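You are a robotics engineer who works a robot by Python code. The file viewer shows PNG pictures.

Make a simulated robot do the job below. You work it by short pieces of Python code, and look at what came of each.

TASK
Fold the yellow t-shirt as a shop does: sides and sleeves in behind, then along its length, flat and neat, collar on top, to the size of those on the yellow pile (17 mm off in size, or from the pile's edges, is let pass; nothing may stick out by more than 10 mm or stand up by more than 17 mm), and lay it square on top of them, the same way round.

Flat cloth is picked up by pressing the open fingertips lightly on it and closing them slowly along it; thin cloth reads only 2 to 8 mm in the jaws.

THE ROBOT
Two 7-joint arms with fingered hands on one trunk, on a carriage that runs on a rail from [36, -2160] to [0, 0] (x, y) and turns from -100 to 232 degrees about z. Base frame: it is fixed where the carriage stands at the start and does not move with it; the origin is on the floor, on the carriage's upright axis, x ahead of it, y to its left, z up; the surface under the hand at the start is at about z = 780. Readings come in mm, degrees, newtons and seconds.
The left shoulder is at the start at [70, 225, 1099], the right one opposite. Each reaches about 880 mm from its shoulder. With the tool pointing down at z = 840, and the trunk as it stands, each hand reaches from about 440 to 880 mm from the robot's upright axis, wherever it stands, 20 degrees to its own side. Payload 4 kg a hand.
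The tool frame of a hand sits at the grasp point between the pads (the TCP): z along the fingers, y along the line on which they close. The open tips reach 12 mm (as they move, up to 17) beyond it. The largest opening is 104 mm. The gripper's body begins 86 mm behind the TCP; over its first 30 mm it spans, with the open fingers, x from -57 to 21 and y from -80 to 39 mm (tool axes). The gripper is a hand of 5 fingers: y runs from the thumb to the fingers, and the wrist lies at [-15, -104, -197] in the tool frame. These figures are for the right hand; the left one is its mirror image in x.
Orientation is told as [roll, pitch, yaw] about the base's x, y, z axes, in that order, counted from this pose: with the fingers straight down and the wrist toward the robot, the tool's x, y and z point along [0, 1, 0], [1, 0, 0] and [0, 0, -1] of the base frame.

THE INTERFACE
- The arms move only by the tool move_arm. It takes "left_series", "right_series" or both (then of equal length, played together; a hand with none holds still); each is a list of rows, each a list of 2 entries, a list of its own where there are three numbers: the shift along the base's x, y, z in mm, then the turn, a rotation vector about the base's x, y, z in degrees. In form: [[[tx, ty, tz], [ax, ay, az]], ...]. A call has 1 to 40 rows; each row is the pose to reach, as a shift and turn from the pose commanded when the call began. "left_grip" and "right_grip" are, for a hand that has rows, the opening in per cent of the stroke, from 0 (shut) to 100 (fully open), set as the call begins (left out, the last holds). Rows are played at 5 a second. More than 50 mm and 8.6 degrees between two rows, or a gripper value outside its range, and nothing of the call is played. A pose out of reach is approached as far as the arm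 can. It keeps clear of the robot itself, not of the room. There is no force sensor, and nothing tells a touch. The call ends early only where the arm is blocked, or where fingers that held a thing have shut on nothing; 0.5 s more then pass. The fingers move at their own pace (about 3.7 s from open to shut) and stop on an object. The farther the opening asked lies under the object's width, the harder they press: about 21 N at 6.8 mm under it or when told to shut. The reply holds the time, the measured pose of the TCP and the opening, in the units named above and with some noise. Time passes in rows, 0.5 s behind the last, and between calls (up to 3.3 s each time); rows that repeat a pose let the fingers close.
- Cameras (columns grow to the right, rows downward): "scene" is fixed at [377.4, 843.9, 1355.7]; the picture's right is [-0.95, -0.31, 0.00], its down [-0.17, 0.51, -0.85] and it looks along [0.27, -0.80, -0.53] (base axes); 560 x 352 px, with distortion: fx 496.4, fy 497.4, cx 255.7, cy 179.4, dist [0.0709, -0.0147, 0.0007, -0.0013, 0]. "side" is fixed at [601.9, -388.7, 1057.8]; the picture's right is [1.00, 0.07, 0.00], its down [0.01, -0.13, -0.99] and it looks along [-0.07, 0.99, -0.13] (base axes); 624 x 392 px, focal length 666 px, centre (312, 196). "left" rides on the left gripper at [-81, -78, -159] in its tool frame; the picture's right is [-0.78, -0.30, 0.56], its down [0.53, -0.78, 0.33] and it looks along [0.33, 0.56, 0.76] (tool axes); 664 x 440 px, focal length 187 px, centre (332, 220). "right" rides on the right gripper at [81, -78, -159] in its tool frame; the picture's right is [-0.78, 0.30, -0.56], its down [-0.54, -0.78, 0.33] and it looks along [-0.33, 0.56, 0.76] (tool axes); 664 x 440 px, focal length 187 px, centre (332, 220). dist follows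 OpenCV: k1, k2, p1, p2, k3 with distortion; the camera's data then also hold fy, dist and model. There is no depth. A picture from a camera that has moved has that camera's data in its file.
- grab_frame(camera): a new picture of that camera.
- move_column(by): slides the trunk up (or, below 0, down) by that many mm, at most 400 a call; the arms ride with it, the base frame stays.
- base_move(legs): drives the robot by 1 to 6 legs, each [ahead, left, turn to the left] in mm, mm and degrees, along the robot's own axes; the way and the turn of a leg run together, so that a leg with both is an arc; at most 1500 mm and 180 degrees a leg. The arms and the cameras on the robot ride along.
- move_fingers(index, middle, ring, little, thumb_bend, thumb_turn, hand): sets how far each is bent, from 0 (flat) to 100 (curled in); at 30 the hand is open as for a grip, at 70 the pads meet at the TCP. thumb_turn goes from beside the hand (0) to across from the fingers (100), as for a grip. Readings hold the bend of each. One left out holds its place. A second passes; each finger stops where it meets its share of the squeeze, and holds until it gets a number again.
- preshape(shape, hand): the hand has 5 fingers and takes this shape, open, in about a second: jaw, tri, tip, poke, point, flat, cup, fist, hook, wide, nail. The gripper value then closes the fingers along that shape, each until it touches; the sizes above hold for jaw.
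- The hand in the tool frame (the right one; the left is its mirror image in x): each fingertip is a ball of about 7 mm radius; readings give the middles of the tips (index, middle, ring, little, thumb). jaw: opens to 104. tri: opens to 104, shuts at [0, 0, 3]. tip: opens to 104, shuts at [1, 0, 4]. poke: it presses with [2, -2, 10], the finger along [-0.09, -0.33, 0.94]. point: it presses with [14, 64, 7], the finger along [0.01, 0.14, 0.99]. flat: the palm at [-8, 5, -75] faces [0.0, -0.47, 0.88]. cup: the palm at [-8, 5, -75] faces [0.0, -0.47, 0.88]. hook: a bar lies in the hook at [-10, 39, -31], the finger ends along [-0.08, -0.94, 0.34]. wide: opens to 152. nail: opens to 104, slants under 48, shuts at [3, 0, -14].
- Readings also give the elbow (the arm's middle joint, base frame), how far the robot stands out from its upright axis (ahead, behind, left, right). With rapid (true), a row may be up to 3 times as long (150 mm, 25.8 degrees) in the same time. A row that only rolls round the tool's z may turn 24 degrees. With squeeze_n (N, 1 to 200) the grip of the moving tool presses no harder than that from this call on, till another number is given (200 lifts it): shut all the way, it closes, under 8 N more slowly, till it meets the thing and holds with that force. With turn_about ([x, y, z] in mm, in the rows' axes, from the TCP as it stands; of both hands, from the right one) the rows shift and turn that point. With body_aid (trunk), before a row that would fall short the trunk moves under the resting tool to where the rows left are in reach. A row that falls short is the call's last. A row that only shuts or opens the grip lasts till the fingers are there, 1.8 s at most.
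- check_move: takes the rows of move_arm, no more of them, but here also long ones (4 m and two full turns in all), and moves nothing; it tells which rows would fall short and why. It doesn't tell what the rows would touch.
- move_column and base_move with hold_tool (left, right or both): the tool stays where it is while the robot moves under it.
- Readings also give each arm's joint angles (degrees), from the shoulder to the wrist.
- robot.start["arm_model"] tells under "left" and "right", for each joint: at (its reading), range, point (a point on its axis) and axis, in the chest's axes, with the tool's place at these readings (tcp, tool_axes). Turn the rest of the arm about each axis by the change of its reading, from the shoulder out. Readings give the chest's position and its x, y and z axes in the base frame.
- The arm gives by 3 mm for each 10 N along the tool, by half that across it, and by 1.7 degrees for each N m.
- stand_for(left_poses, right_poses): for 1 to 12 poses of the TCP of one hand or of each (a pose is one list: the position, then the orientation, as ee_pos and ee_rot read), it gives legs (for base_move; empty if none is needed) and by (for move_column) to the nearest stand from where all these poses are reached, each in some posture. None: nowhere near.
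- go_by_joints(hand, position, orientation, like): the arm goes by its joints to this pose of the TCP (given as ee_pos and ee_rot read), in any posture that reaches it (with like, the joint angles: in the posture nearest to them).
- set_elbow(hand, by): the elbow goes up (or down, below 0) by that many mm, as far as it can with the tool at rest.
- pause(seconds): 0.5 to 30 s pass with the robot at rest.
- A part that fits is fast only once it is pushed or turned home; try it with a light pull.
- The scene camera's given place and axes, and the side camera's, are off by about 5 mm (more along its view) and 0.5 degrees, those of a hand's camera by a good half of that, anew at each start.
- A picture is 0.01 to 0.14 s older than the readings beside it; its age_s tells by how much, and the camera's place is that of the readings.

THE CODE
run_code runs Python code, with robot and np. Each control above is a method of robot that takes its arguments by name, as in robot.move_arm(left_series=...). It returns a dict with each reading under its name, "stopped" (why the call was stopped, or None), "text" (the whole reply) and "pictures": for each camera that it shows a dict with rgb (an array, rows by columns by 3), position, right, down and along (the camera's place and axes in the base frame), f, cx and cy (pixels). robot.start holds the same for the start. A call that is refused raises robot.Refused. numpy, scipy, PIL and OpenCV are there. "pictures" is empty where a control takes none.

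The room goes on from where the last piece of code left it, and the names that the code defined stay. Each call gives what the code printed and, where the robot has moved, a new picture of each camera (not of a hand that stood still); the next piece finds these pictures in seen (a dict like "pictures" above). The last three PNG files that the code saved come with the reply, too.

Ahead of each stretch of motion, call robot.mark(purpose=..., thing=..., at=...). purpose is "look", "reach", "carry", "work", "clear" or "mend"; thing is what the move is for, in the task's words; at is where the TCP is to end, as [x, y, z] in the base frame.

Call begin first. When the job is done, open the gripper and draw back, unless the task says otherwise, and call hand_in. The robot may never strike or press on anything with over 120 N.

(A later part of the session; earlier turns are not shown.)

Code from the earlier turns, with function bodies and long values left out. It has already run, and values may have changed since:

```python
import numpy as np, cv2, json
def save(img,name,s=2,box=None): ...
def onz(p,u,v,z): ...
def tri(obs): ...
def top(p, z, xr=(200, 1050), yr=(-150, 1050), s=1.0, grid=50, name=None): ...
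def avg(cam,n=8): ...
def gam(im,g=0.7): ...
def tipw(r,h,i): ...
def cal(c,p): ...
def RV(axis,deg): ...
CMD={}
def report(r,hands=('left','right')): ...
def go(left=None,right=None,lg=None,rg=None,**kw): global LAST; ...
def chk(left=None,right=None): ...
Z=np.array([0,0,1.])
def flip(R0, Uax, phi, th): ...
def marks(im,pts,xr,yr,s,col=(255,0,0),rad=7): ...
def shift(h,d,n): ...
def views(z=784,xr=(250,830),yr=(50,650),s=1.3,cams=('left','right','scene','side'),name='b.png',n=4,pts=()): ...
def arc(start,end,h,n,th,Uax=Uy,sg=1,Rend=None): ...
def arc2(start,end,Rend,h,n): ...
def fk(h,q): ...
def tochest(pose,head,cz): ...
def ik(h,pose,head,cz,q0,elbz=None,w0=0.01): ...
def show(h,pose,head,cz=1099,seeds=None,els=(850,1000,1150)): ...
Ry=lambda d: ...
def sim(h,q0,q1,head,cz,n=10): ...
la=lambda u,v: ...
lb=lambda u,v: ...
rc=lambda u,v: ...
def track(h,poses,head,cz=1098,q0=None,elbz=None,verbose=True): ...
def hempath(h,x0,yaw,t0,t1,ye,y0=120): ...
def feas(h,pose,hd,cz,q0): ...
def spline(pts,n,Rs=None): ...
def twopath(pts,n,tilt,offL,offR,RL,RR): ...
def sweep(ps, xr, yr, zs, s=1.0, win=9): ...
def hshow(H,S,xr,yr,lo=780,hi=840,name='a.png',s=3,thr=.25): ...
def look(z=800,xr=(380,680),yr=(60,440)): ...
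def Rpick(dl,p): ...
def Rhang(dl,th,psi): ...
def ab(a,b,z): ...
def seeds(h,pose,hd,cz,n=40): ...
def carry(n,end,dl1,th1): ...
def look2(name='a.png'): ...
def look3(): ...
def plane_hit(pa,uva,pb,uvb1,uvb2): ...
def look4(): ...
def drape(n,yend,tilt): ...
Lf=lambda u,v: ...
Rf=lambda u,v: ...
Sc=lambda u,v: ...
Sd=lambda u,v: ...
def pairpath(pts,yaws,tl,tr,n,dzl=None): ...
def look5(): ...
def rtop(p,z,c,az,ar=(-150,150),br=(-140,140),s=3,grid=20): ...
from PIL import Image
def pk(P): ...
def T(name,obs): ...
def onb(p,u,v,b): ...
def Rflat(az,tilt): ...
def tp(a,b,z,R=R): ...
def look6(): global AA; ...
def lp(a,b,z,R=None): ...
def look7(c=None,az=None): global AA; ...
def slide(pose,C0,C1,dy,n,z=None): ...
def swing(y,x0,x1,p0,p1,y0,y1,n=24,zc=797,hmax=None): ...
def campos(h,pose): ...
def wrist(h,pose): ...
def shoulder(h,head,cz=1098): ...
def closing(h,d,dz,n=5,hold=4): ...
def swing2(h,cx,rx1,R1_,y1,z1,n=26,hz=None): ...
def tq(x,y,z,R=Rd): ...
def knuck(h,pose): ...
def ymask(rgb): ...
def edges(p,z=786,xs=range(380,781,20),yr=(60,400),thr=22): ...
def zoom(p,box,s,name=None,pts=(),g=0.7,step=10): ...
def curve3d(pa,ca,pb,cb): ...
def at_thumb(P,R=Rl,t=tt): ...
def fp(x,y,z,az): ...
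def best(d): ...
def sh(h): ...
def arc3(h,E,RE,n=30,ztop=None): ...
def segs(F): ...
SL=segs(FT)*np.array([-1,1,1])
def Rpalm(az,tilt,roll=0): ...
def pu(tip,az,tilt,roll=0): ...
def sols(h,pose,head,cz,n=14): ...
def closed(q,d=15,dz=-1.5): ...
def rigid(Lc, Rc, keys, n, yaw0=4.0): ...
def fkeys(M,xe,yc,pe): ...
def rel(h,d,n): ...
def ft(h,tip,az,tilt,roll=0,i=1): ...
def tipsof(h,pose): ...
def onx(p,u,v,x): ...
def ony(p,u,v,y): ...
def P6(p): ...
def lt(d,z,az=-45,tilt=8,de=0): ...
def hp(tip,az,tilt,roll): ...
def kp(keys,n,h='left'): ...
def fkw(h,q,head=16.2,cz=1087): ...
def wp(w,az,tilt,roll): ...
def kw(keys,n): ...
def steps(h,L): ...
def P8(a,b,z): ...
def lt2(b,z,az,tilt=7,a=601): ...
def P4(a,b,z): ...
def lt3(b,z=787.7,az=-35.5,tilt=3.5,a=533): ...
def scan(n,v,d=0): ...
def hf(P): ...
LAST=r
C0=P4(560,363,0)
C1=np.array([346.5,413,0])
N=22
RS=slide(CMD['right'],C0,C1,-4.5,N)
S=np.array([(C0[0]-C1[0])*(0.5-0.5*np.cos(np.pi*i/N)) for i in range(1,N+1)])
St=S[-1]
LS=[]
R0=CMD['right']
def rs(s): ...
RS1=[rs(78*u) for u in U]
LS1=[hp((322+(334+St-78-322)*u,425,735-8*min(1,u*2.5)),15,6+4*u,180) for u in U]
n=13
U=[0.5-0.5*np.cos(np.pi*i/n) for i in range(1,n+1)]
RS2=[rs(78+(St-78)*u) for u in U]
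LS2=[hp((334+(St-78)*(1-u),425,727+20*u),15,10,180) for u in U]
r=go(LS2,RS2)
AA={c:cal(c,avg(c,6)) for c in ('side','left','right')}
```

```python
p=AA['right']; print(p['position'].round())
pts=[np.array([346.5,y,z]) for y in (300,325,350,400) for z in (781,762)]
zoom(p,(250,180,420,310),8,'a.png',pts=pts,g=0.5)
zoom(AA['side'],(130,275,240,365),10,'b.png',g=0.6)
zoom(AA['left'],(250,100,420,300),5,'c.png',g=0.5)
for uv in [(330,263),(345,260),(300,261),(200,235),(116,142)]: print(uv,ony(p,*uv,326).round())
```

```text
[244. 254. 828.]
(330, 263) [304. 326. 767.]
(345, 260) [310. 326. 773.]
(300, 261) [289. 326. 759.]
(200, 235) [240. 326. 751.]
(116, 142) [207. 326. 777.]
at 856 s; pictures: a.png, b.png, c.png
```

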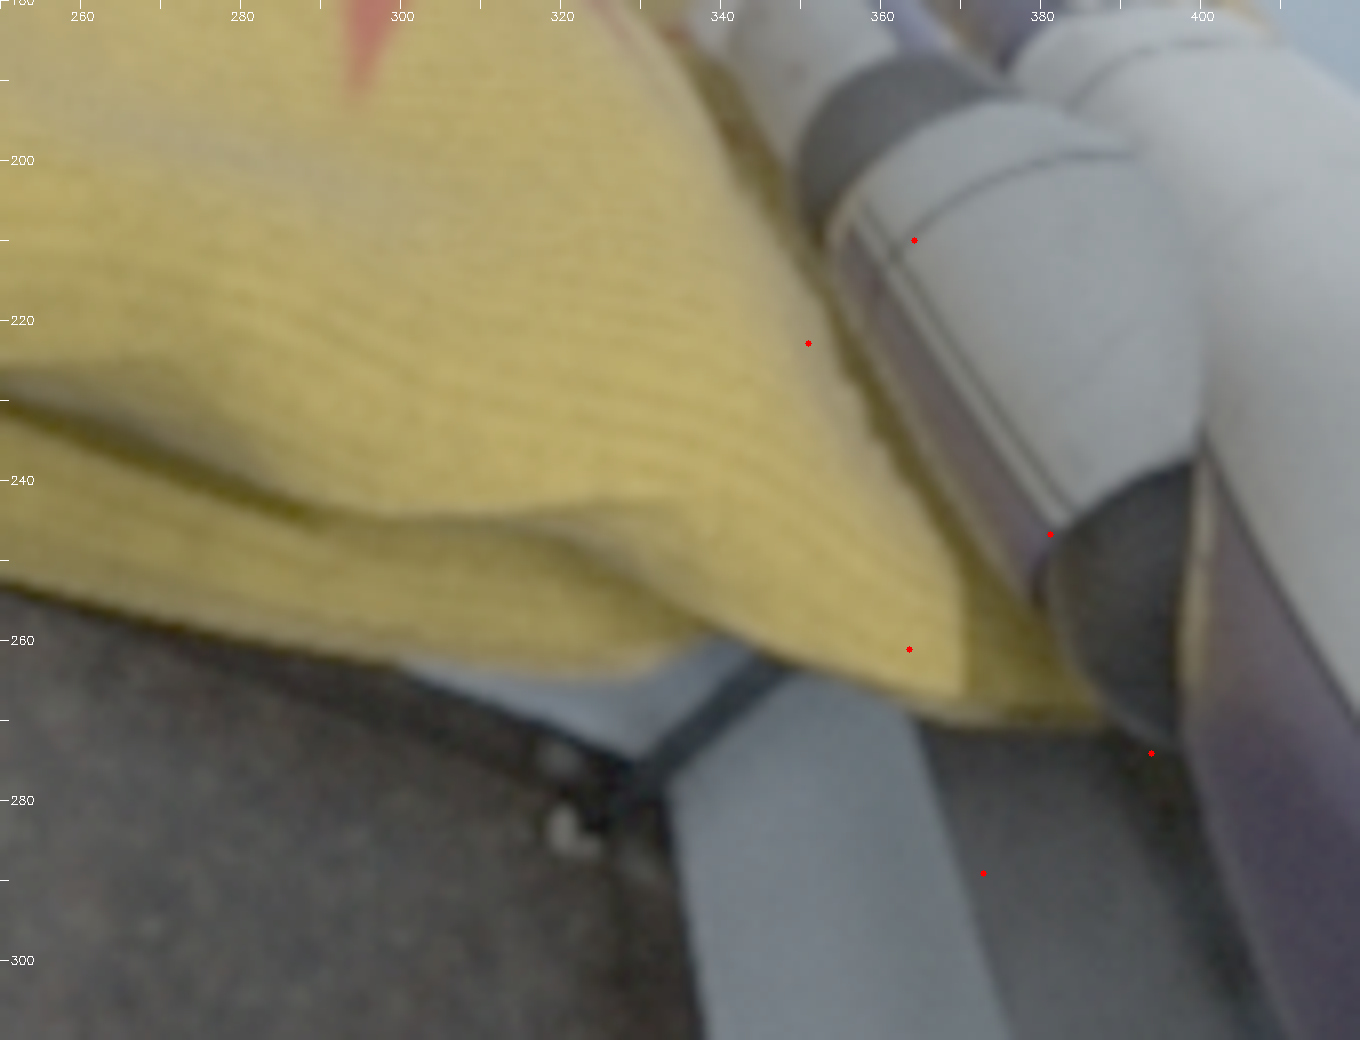

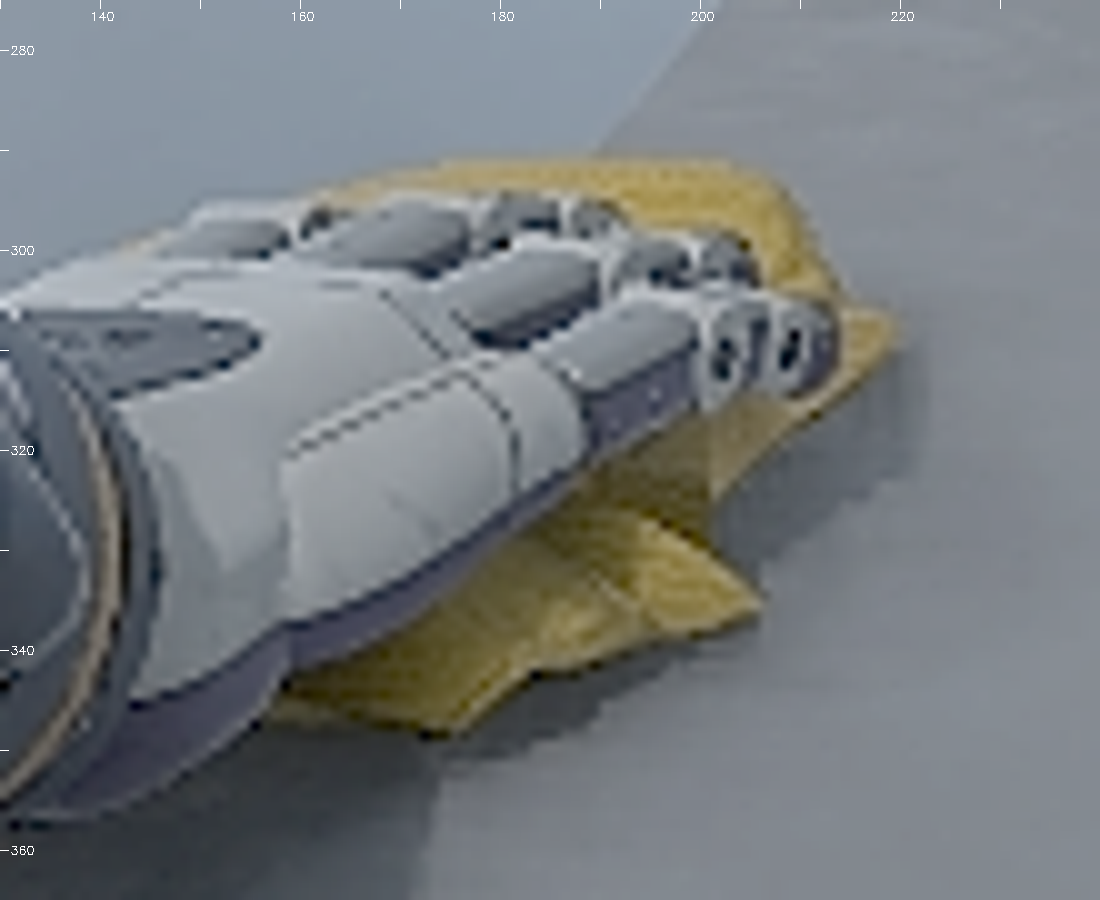

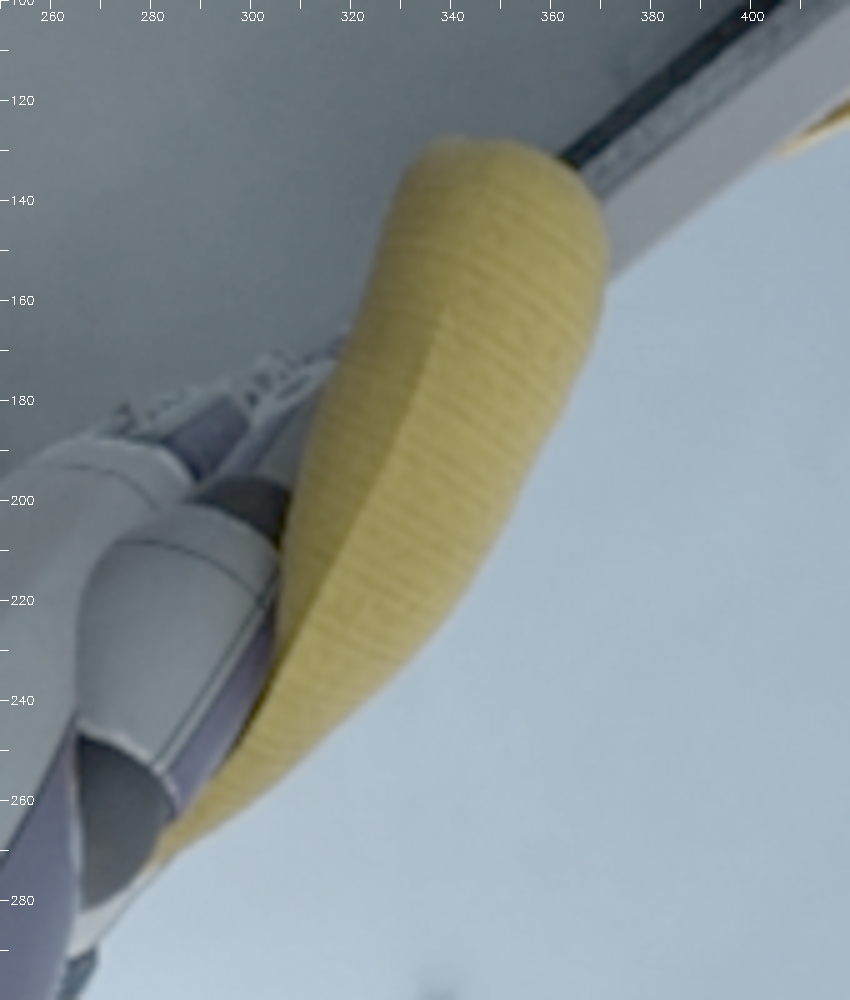

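```python
LS3=kp([[0,334,425,747,15,10,180],[2,333.5,425,750,15,9,180],[8,326,425,779,15,0,180],[10,326,425,779,15,0,180]],10)
t0=tipsof('right',CMD['right'])[1]; print(t0)
RS3=kp([[0,*t0,81.5,0,0],[4,t0[0]-8,t0[1],t0[2]+42,81.5,2,0],[10,300,466,875,81.5,6,0]],10,'right')
print(steps('left',LS3),steps('right',RS3))
c=chk(LS3,RS3)
if 'every row is in reach' in c['text']:
    robot.mark(purpose='carry',thing='folded yellow t-shirt, raised on the left palm',at=[float(v) for v in LS3[-1][0]])
    r=go(LS3,RS3)
    AA={c:cal(c,avg(c,6)) for c in ('side','left','right','scene')}
    save(gam(AA['right']['rgb']),'a.png',2)
```

```text
[370.5 468.  794. ]
(np.float64(5.9), np.float64(2.1)) (np.float64(16.2), np.float64(0.8))
every row is in reach
left fingertips at the last pose, as now bent (base frame): [[309.0, 445.0, 778.0], [325.0, 426.0, 777.0], [323.0, 402.0, 777.0], [303.0, 374.0, 778.0], [258.0, 460.0, 777.0]]
right fingertips at the last pose, as now bent (base frame): [[274.0, 459.0, 878.0], [299.0, 466.0, 878.0], [319.0, 454.0, 878.0], [337.0, 425.0, 881.0], [239.0, 418.0, 883.0]]
["left joints allow a turn about the tool's z of: [10.0, -130.0]", "right joints allow a turn about the tool's z of: [40.0, -40.0]"]
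t 858.0 stopped None chest z 1087.4
left [242.1 414.5 845.2] [-179.8, 28.7, 15.1] err [-0.2 -0.3 -0.2] [0.1 0.2 0. ] open 0.0 bend [0.0, 1.0, 0.0, 0.0, 32.0, 0.0]
   tips [[309.7, 444.8, 777.7], [325.0, 425.0, 776.7], [322.3, 402.4, 777.6], [258.7, 460.6, 776.5]] joints [-39.5, -1.1, 18.2, 115.1, -15.1, 41.4, -152.3] elbow [-189.0, 180.0, 813.0]
right [274.5 379.  818.3] [-0.2, -22.8, 81.4] err [-0.5  0.2  0.6] [ 0.3 -0.2 -0.2] open 0.0 bend [0.0, 0.0, 0.0, 1.0, 32.0, 0.0]
   tips [[274.8, 459.4, 878.2], [299.3, 466.4, 877.4], [319.3, 454.4, 878.8], [239.1, 419.5, 883.6]] joints [57.2, -2.9, -86.2, 102.9, 19.8, -54.5, 45.2] elbow [394.0, -82.0, 905.0]
at 858 s; pictures: scene, right, left, side, a.png
```

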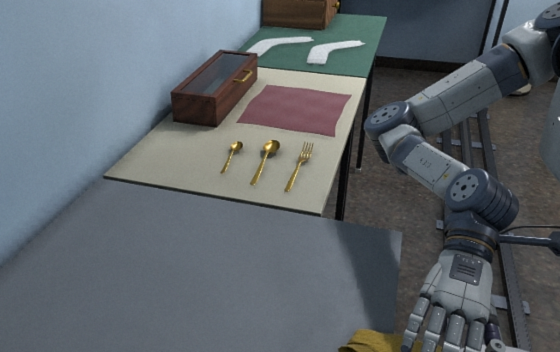

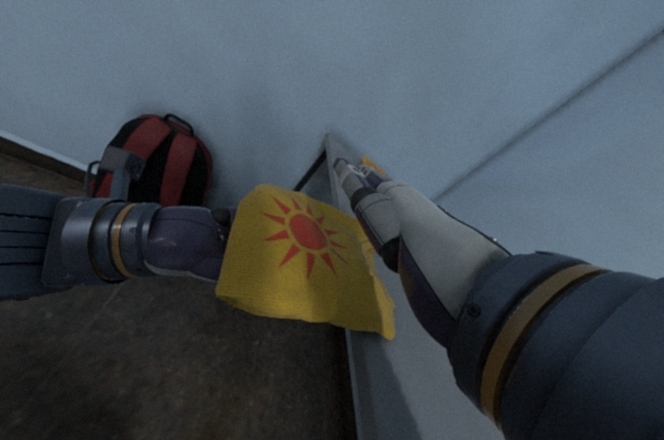

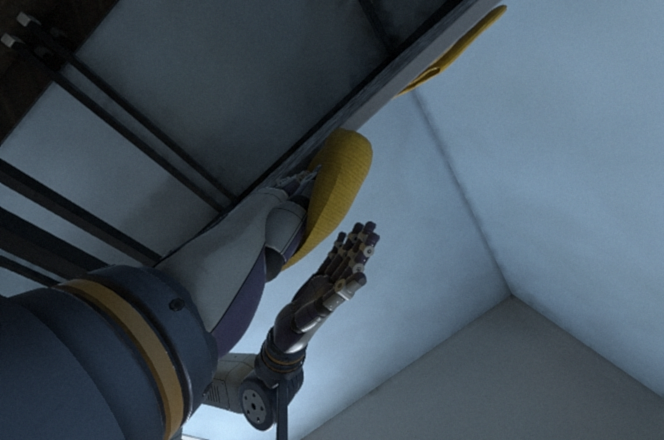

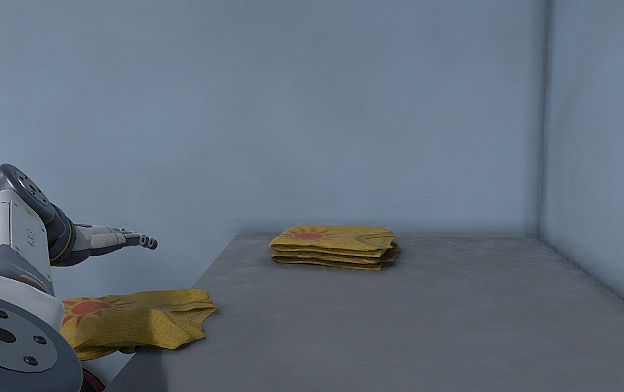

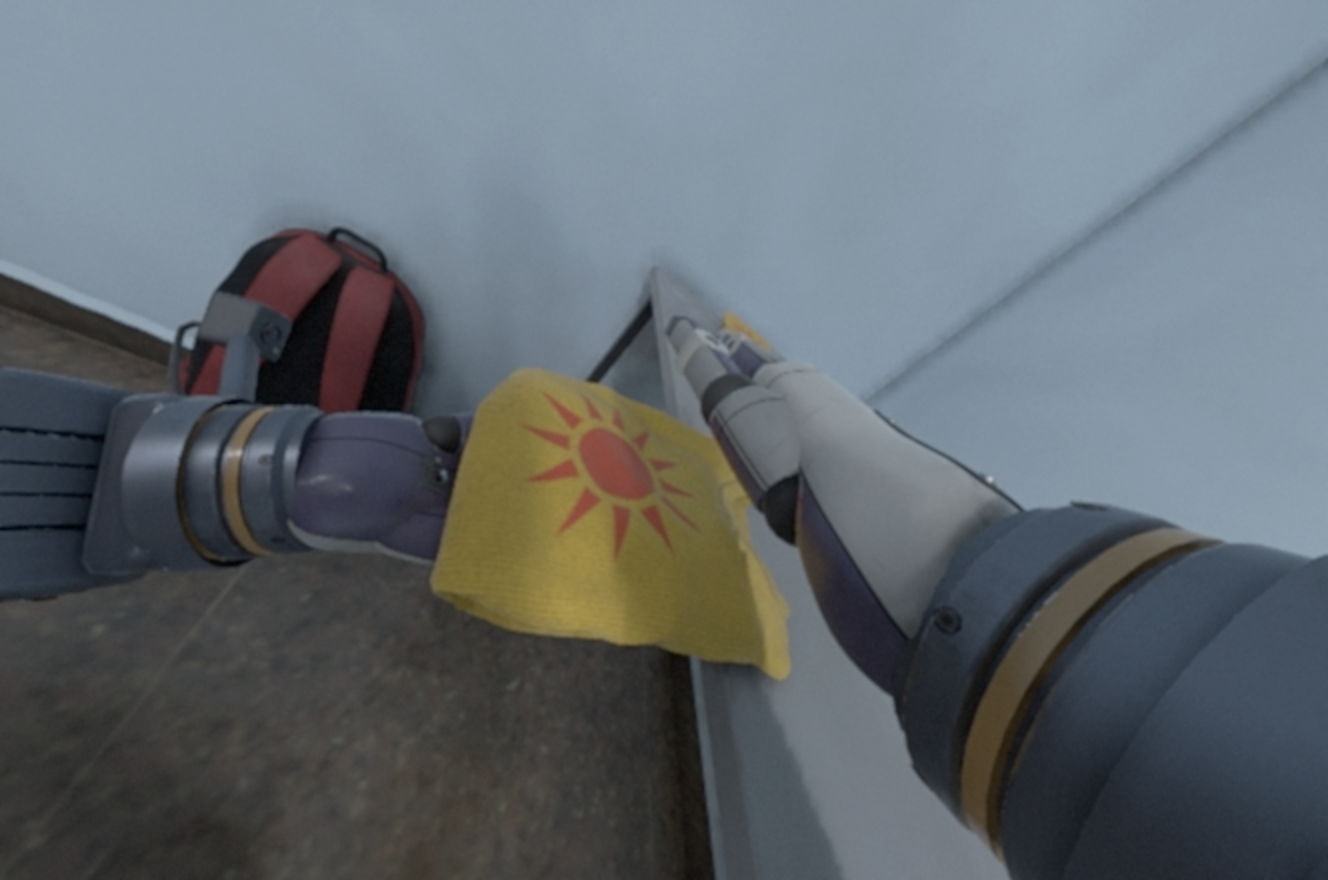

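```python
B1=dict(AA)
zoom(AA['side'],(50,275,230,375),7,'b.png',g=0.55)
zoom(AA['right'],(200,170,410,350),6,'a.png',g=0.55)
top(dict(AA['right'],rgb=gam(AA['right']['rgb'])),800,(140,450),(280,540),3.5,name='c.png');
```

```text
at 858 s; pictures: b.png, a.png, c.png
```

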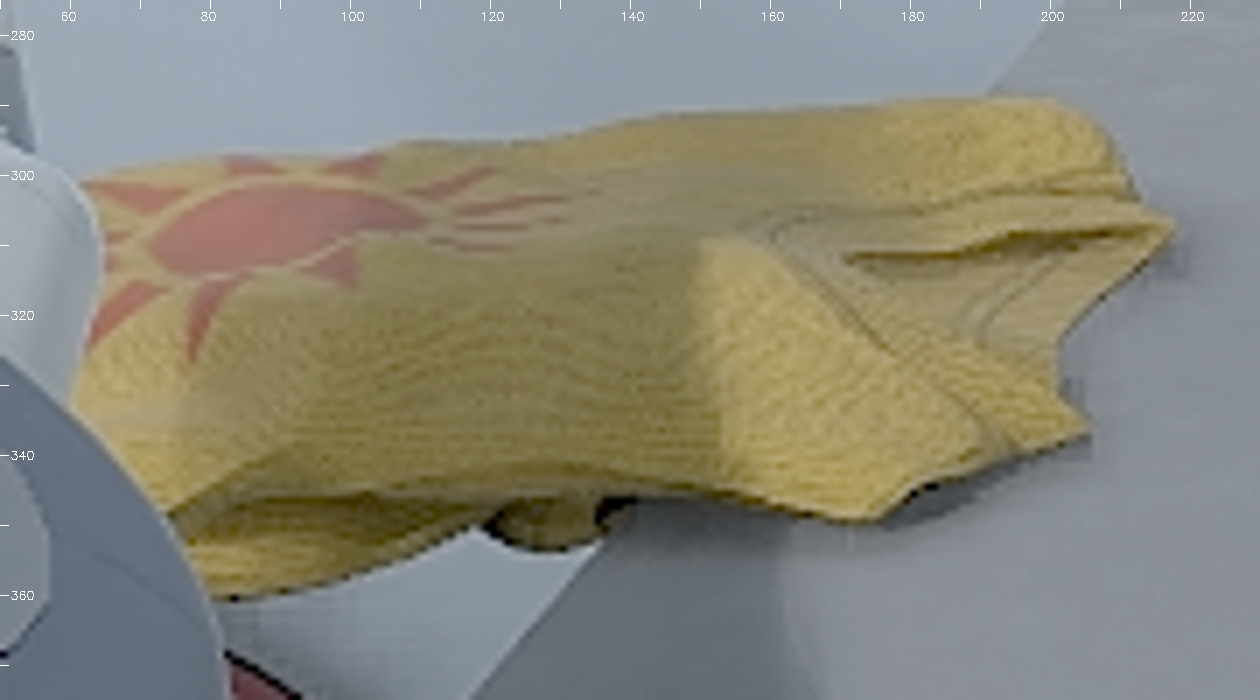

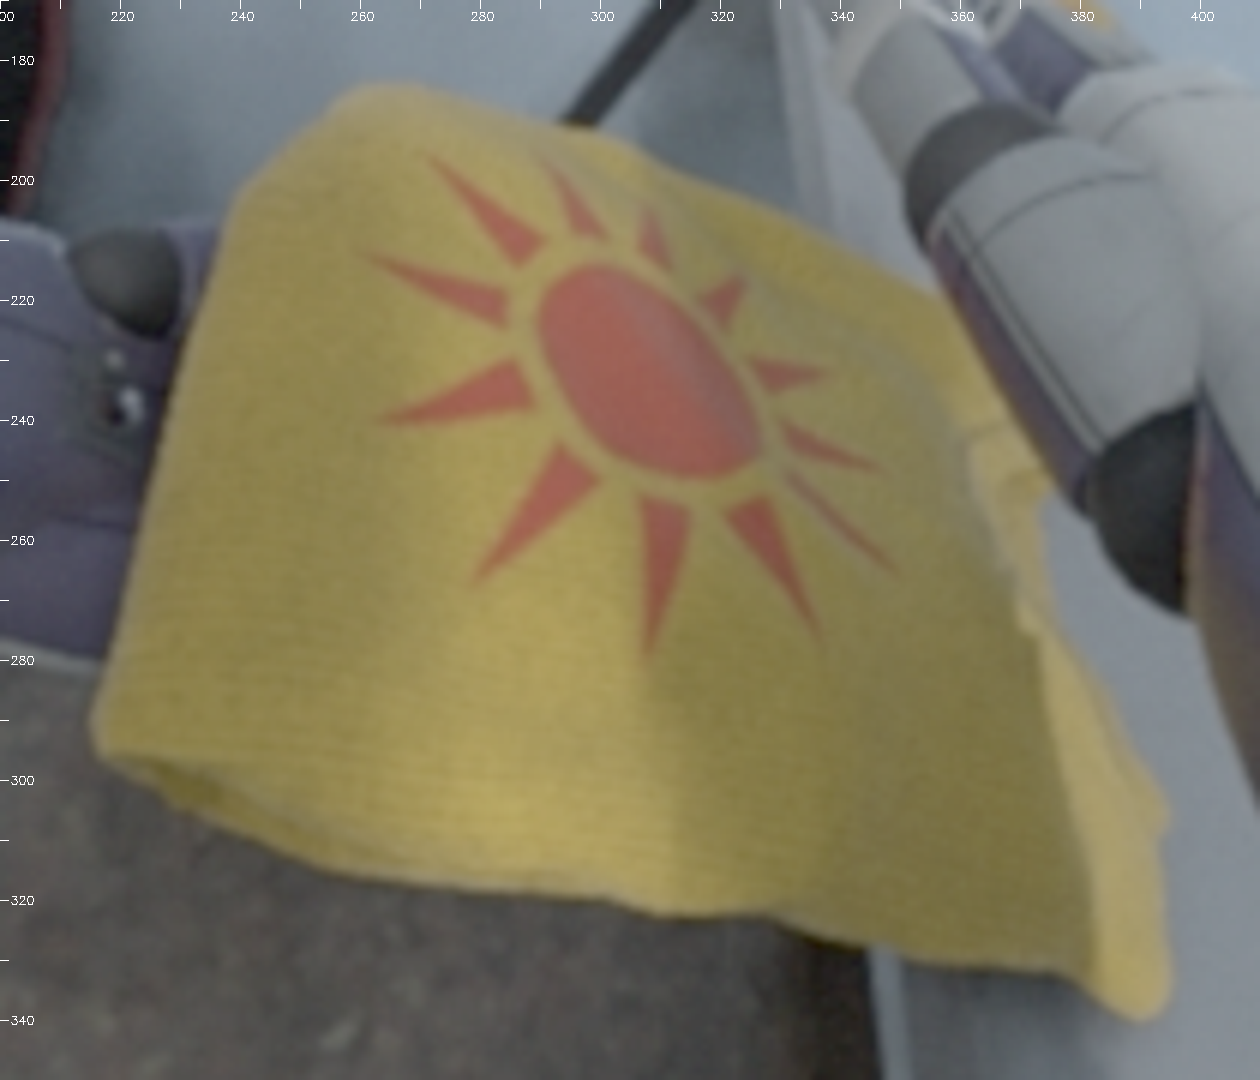

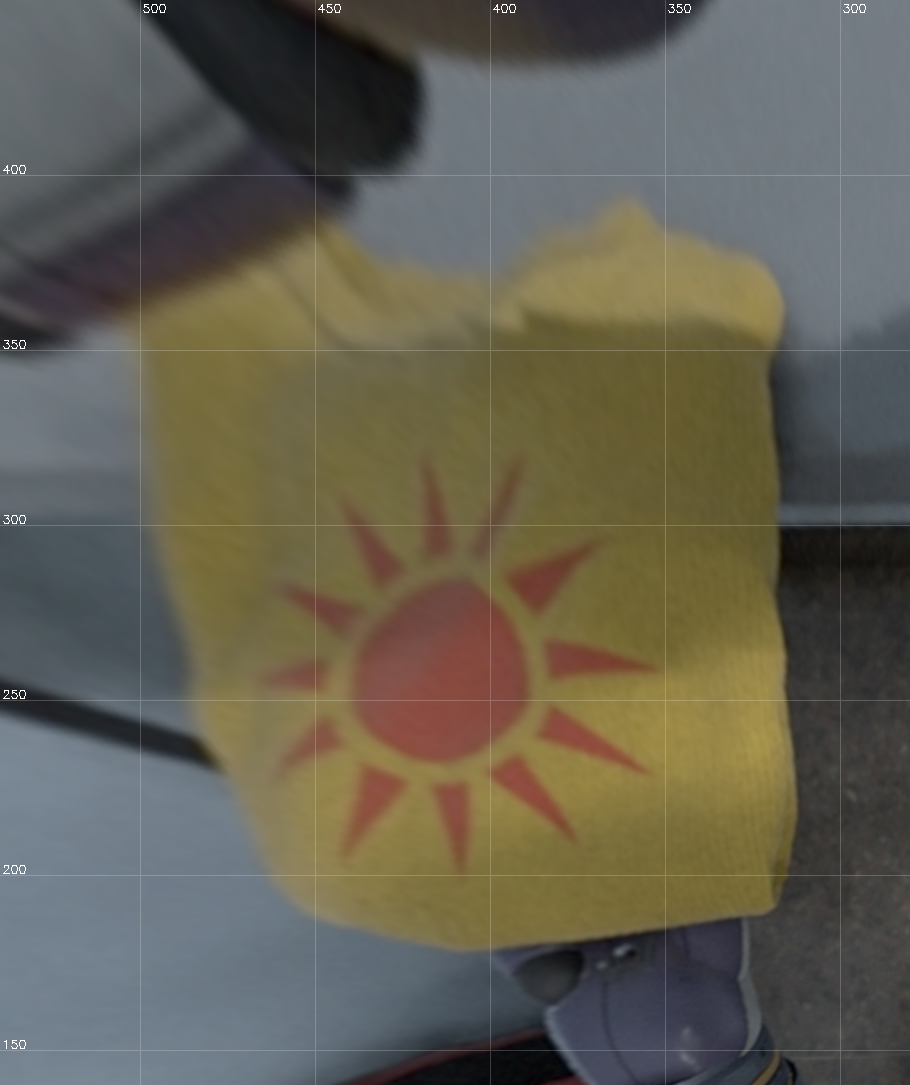

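```python
S1=cal('side',avg('side',30))
zoom(S1,(70,325,170,375),13,'b.png',g=0.4,pts=[tipw(LAST,'left',i) for i in range(4)]+[np.array([346.5,y,781]) for y in (320,340,360,380,400)])
L1=cal('left',avg('left',20))
zoom(L1,(240,110,400,290),6,'a.png',g=0.4)
for uv in [(120,350),(128,353),(136,351),(80,360),(118,350)]: print(uv,[ony(S1,*uv,y).round().tolist() for y in (330,360,400)])
```

```text
(120, 350) [[325.0, 330.0, 779.0], [313.0, 360.0, 767.0], [298.0, 400.0, 751.0]]
(128, 353) [[334.0, 330.0, 775.0], [323.0, 360.0, 763.0], [308.0, 400.0, 748.0]]
(136, 351) [[344.0, 330.0, 778.0], [333.0, 360.0, 766.0], [319.0, 400.0, 751.0]]
(80, 360) [[276.0, 330.0, 765.0], [263.0, 360.0, 753.0], [245.0, 400.0, 737.0]]
(118, 350) [[322.0, 330.0, 779.0], [311.0, 360.0, 767.0], [295.0, 400.0, 751.0]]
at 858 s; pictures: b.png, a.png
```

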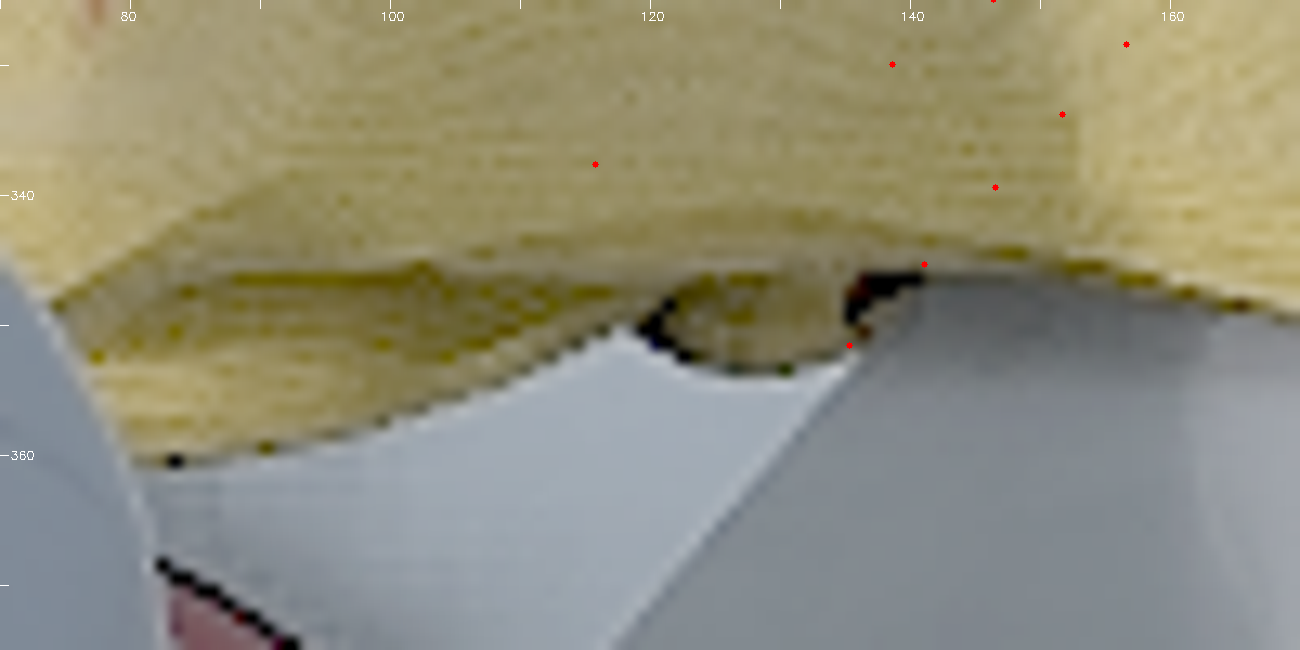

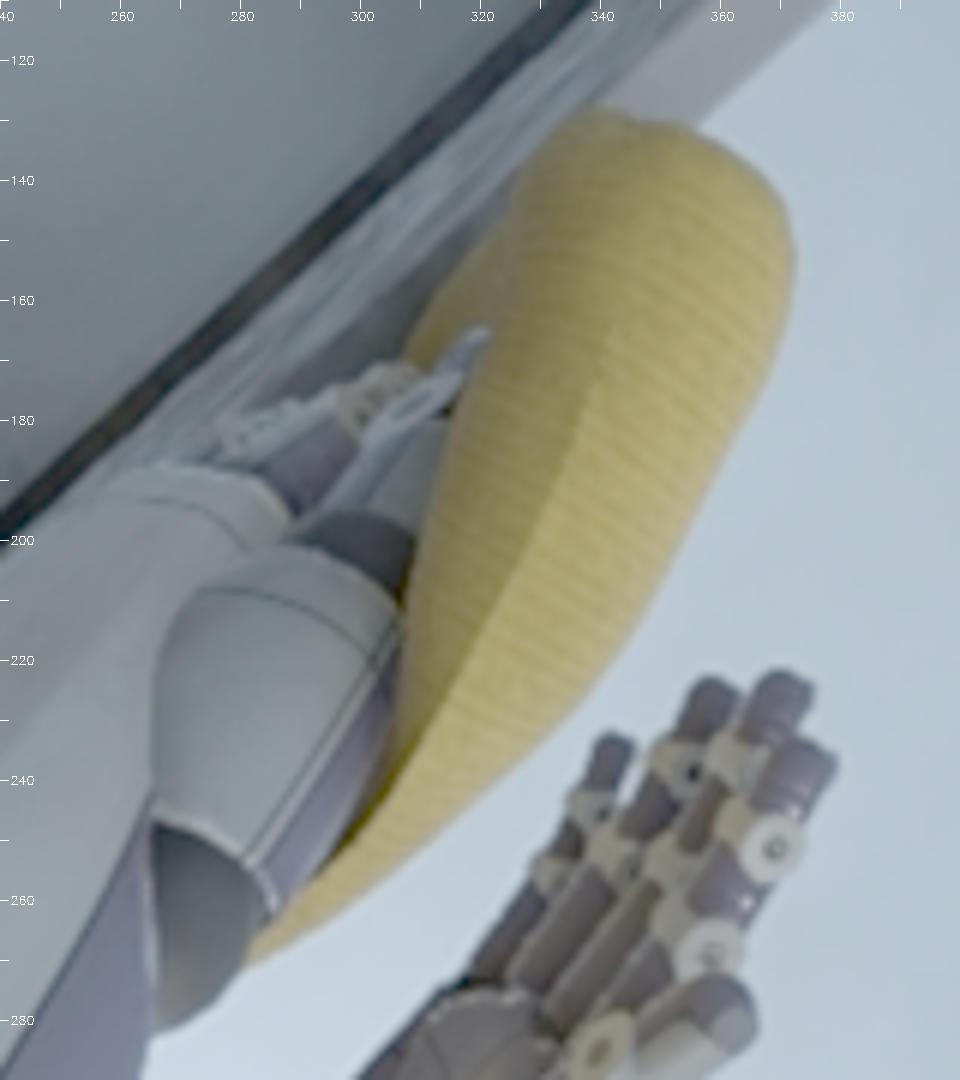

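```python
pr=B1['right']
print('R collar tip',tri([(S1,205.5,337),(pr,394.5,305)]))
print('R shoulder',tri([(S1,174,349),(pr,391,339)]))
print('sun',tri([(S1,90,307.5),(pr,308,232)]))
print('L collar tip',[onz(S1,217.5,307.5,z).round() for z in (786,792,798)])
for uv in [(216,292),(224,255),(231,225),(238,204)]: print('nose',[onz(pr,*uv,z).round().tolist() for z in (780,790,800)])
zoom(S1,(260,215,410,280),9,'b.png',g=0.6)
```

```text
R collar tip (array([416.69984701, 370.44475717, 783.40190097]), [array([ 0.5, -1.2]), array([-0.8,  0.7])])
R shoulder (array([389.97378385, 325.21121316, 782.99775794]), [array([-0.1,  0.1]), array([ 0.1, -0.1])])
sun (array([255.89500019, 411.51520841, 802.2840871 ]), [array([-0.3,  0.5]), array([ 0.5, -0.4])])
L collar tip [array([408., 475., 786.]), array([412., 456., 792.]), array([417., 437., 798.])]
nose [[192.0, 330.0, 780.0], [191.0, 325.0, 790.0], [190.0, 321.0, 800.0]]
nose [[187.0, 362.0, 780.0], [186.0, 355.0, 790.0], [185.0, 348.0, 800.0]]
nose [[181.0, 396.0, 780.0], [181.0, 387.0, 790.0], [180.0, 377.0, 800.0]]
nose [[178.0, 427.0, 780.0], [178.0, 416.0, 790.0], [178.0, 405.0, 800.0]]
at 858 s; pictures: b.png
```

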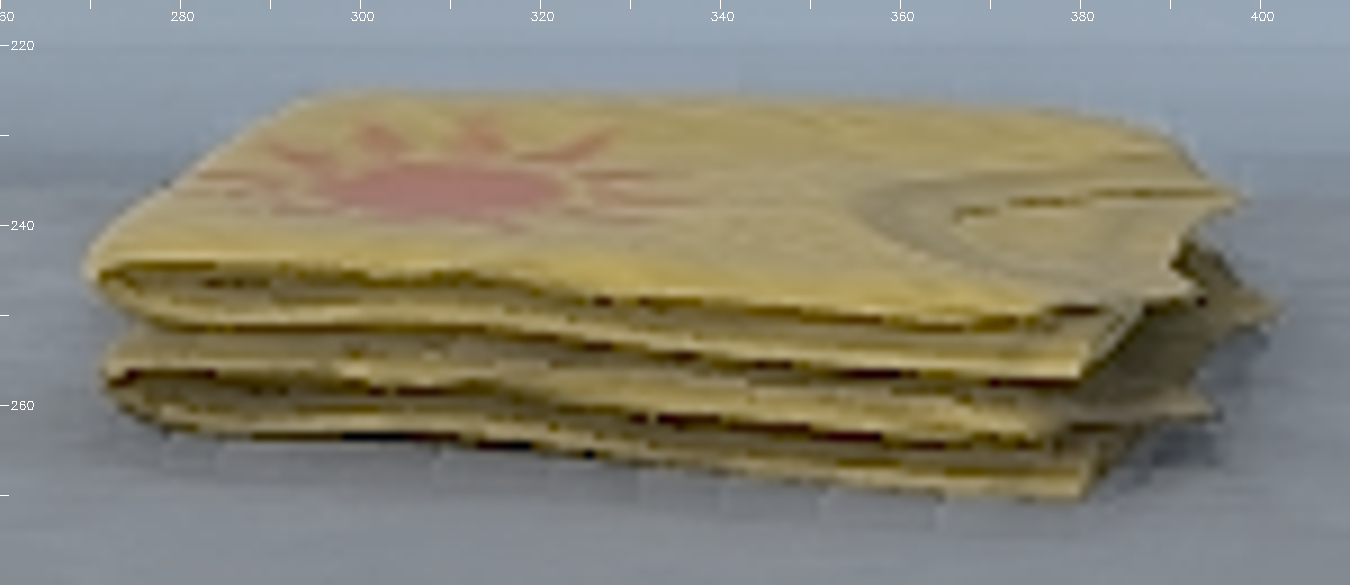

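```python
RS4=kp([[0,300,466,875,81.5,6,0],[5,293,466,822,81.5,1,0],[9,292,466,803,81.5,0,0]],9,'right'); RS4+=RS4[-1:]
c=chk(right=RS4)
if 'every row is in reach' in c['text']:
    robot.mark(purpose='work',thing='top half of the folded yellow t-shirt, eased back to the length of the pile',at=[float(v) for v in RS4[-1][0]])
    r=go(right=RS4); report(r,['left'])
    AA={c:cal(c,avg(c,8)) for c in ('side','left','right')}
    zoom(AA['right'],(60,60,430,320),3,'a.png',g=0.55)
    zoom(AA['side'],(0,260,230,392),6,'b.png',g=0.55)
```

```text
every row is in reach
right fingertips at the last pose, as now bent (base frame): [[267.0, 459.0, 806.0], [291.0, 466.0, 806.0], [311.0, 454.0, 805.0], [329.0, 425.0, 806.0], [231.0, 418.0, 806.0]]
["right joints allow a turn about the tool's z of: [30.0, -70.0]"]
t 860.7 stopped None chest z 1087.4
right [268.  385.  737.6] [-0.1, -28.5, 81.5] err [ 0.  -0.2  1. ] [-0.  -0.1 -0. ] open 0.0 bend [0.0, 0.0, 0.0, 1.0, 32.0, 0.0]
   tips [[267.3, 459.1, 805.1], [291.7, 466.2, 805.3], [311.8, 454.2, 805.9], [231.6, 418.8, 806.1]] joints [44.5, -0.9, -89.1, 95.7, 2.9, -40.8, 46.8] elbow [352.0, -106.0, 845.0]
t 860.7 stopped None chest z 1087.4
left [242.1 414.5 845. ] [-179.8, 28.7, 15.1] err [-0.2 -0.3 -0.4] [0.1 0.2 0. ] open 0.0 bend [0.0, 0.0, 0.0, 0.0, 32.0, 0.0]
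   tips [[309.7, 444.8, 777.5], [326.8, 425.6, 777.7], [322.3, 402.4, 777.4], [258.7, 460.6, 776.3]] joints [-39.5, -1.1, 18.2, 115.1, -15.1, 41.4, -152.3] elbow [-189.0, 180.0, 813.0]
at 861 s; pictures: scene, right, side, a.png, b.png
```

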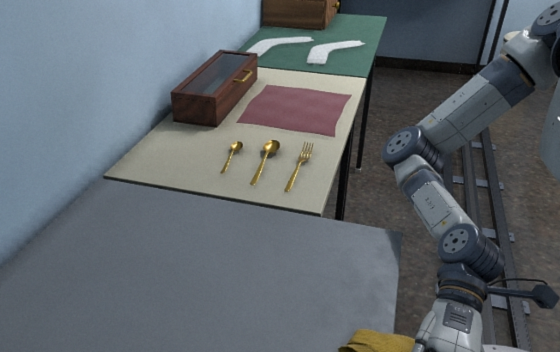

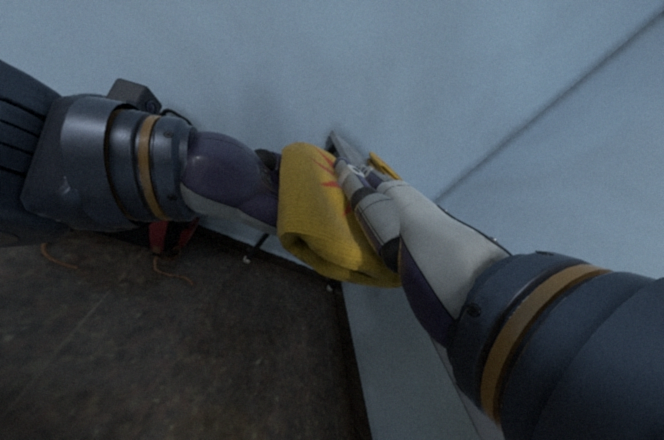

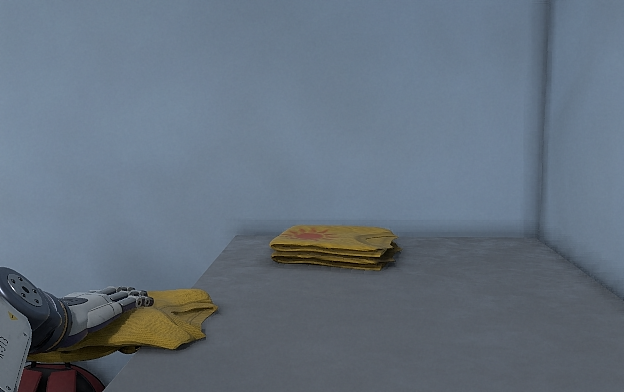

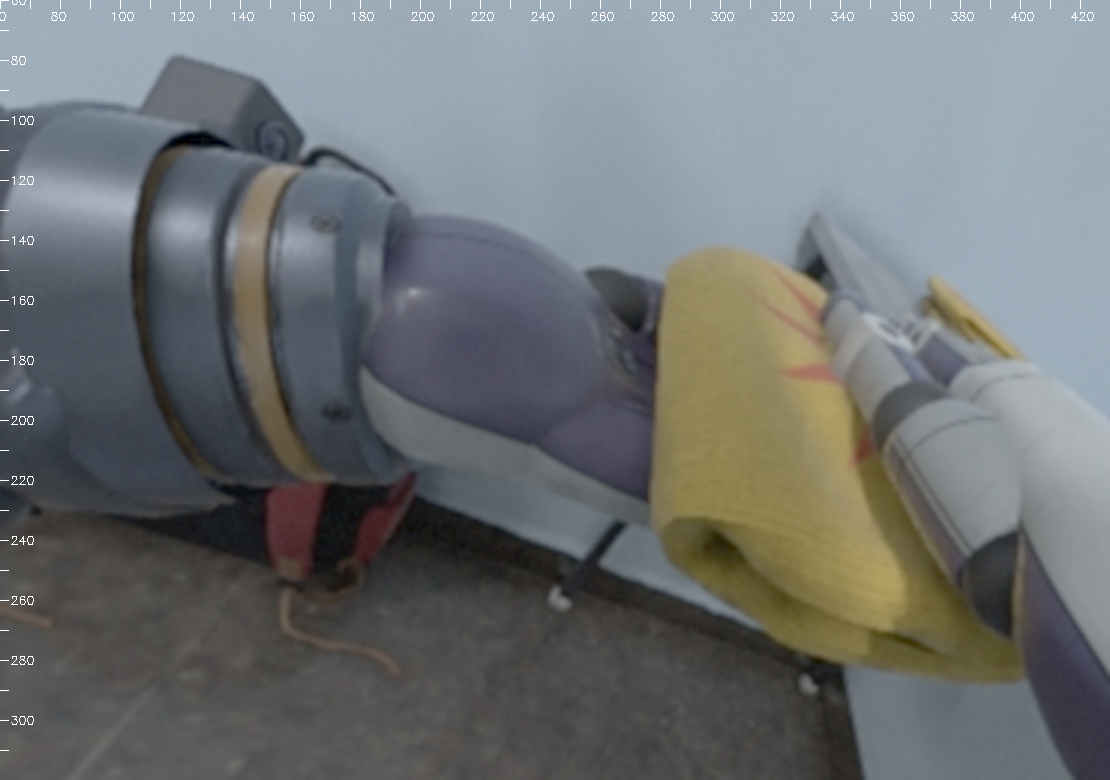

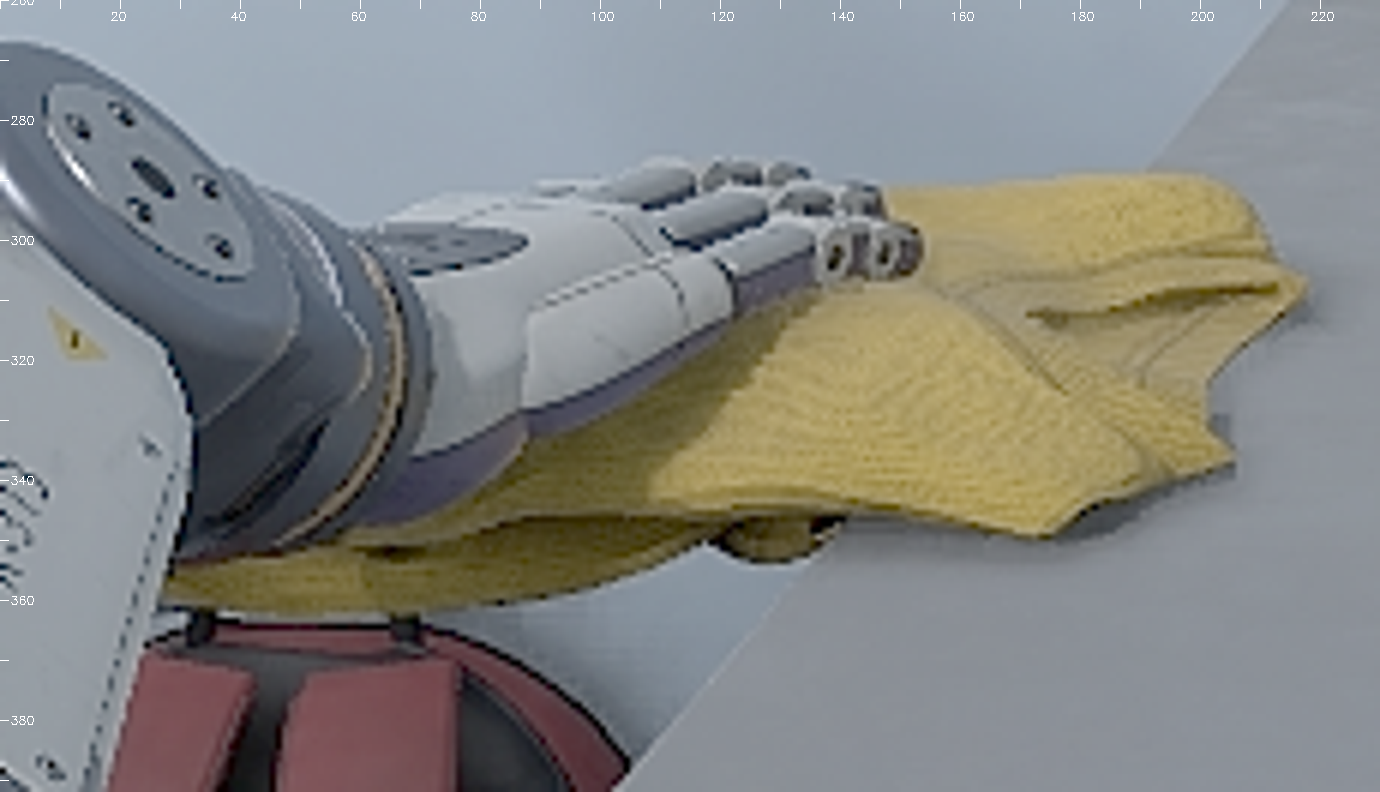

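```python
B2=dict(AA)
RS5=[ft('right',(292,466,800.5),81.5,0),ft('right',(292,466,799),81.5,0)]+[ft('right',(292-13*i/5,466,799),81.5,0) for i in range(1,6)]
r=go(right=RS5); report(r,['left'])
AA={c:cal(c,avg(c,8)) for c in ('side','left','right')}
zoom(AA['right'],(60,60,430,320),3,'a.png',g=0.55)
zoom(AA['side'],(0,260,230,392),6,'b.png',g=0.55)
Image.fromarray(np.concatenate([zoom(B2['left'],(240,110,400,290),4,g=.45),zoom(AA['left'],(240,110,400,290),4,g=.45)],1)).save('c.png')
```

```text
["right joints allow a turn about the tool's z of: [20.0, -60.0]"]
t 862.5 stopped None chest z 1087.4
right [255.  385.1 733.6] [-0.1, -28.5, 81.5] err [ 0.  -0.1  1. ] [-0.  -0.1 -0. ] open 0.0 bend [0.0, 0.0, 0.0, 1.0, 32.0, 0.0]
   tips [[254.3, 459.2, 801.1], [278.7, 466.3, 801.3], [298.8, 454.3, 801.9], [218.6, 418.9, 802.1]] joints [43.4, -1.5, -90.0, 96.0, 0.8, -41.7, 48.1] elbow [346.0, -104.0, 841.0]
t 862.5 stopped None chest z 1087.4
left [242.  414.4 845. ] [-179.8, 28.8, 15.1] err [-0.3 -0.4 -0.4] [0.1 0.3 0. ] open 0.0 bend [0.0, 0.0, 0.0, 0.0, 32.0, 0.0]
   tips [[309.5, 444.7, 777.4], [326.6, 425.5, 777.6], [322.1, 402.2, 777.3], [258.5, 460.5, 776.3]] joints [-39.5, -1.1, 18.2, 115.2, -15.1, 41.3, -152.3] elbow [-189.0, 180.0, 813.0]
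at 862 s; pictures: scene, right, side, a.png, b.png, c.png
```

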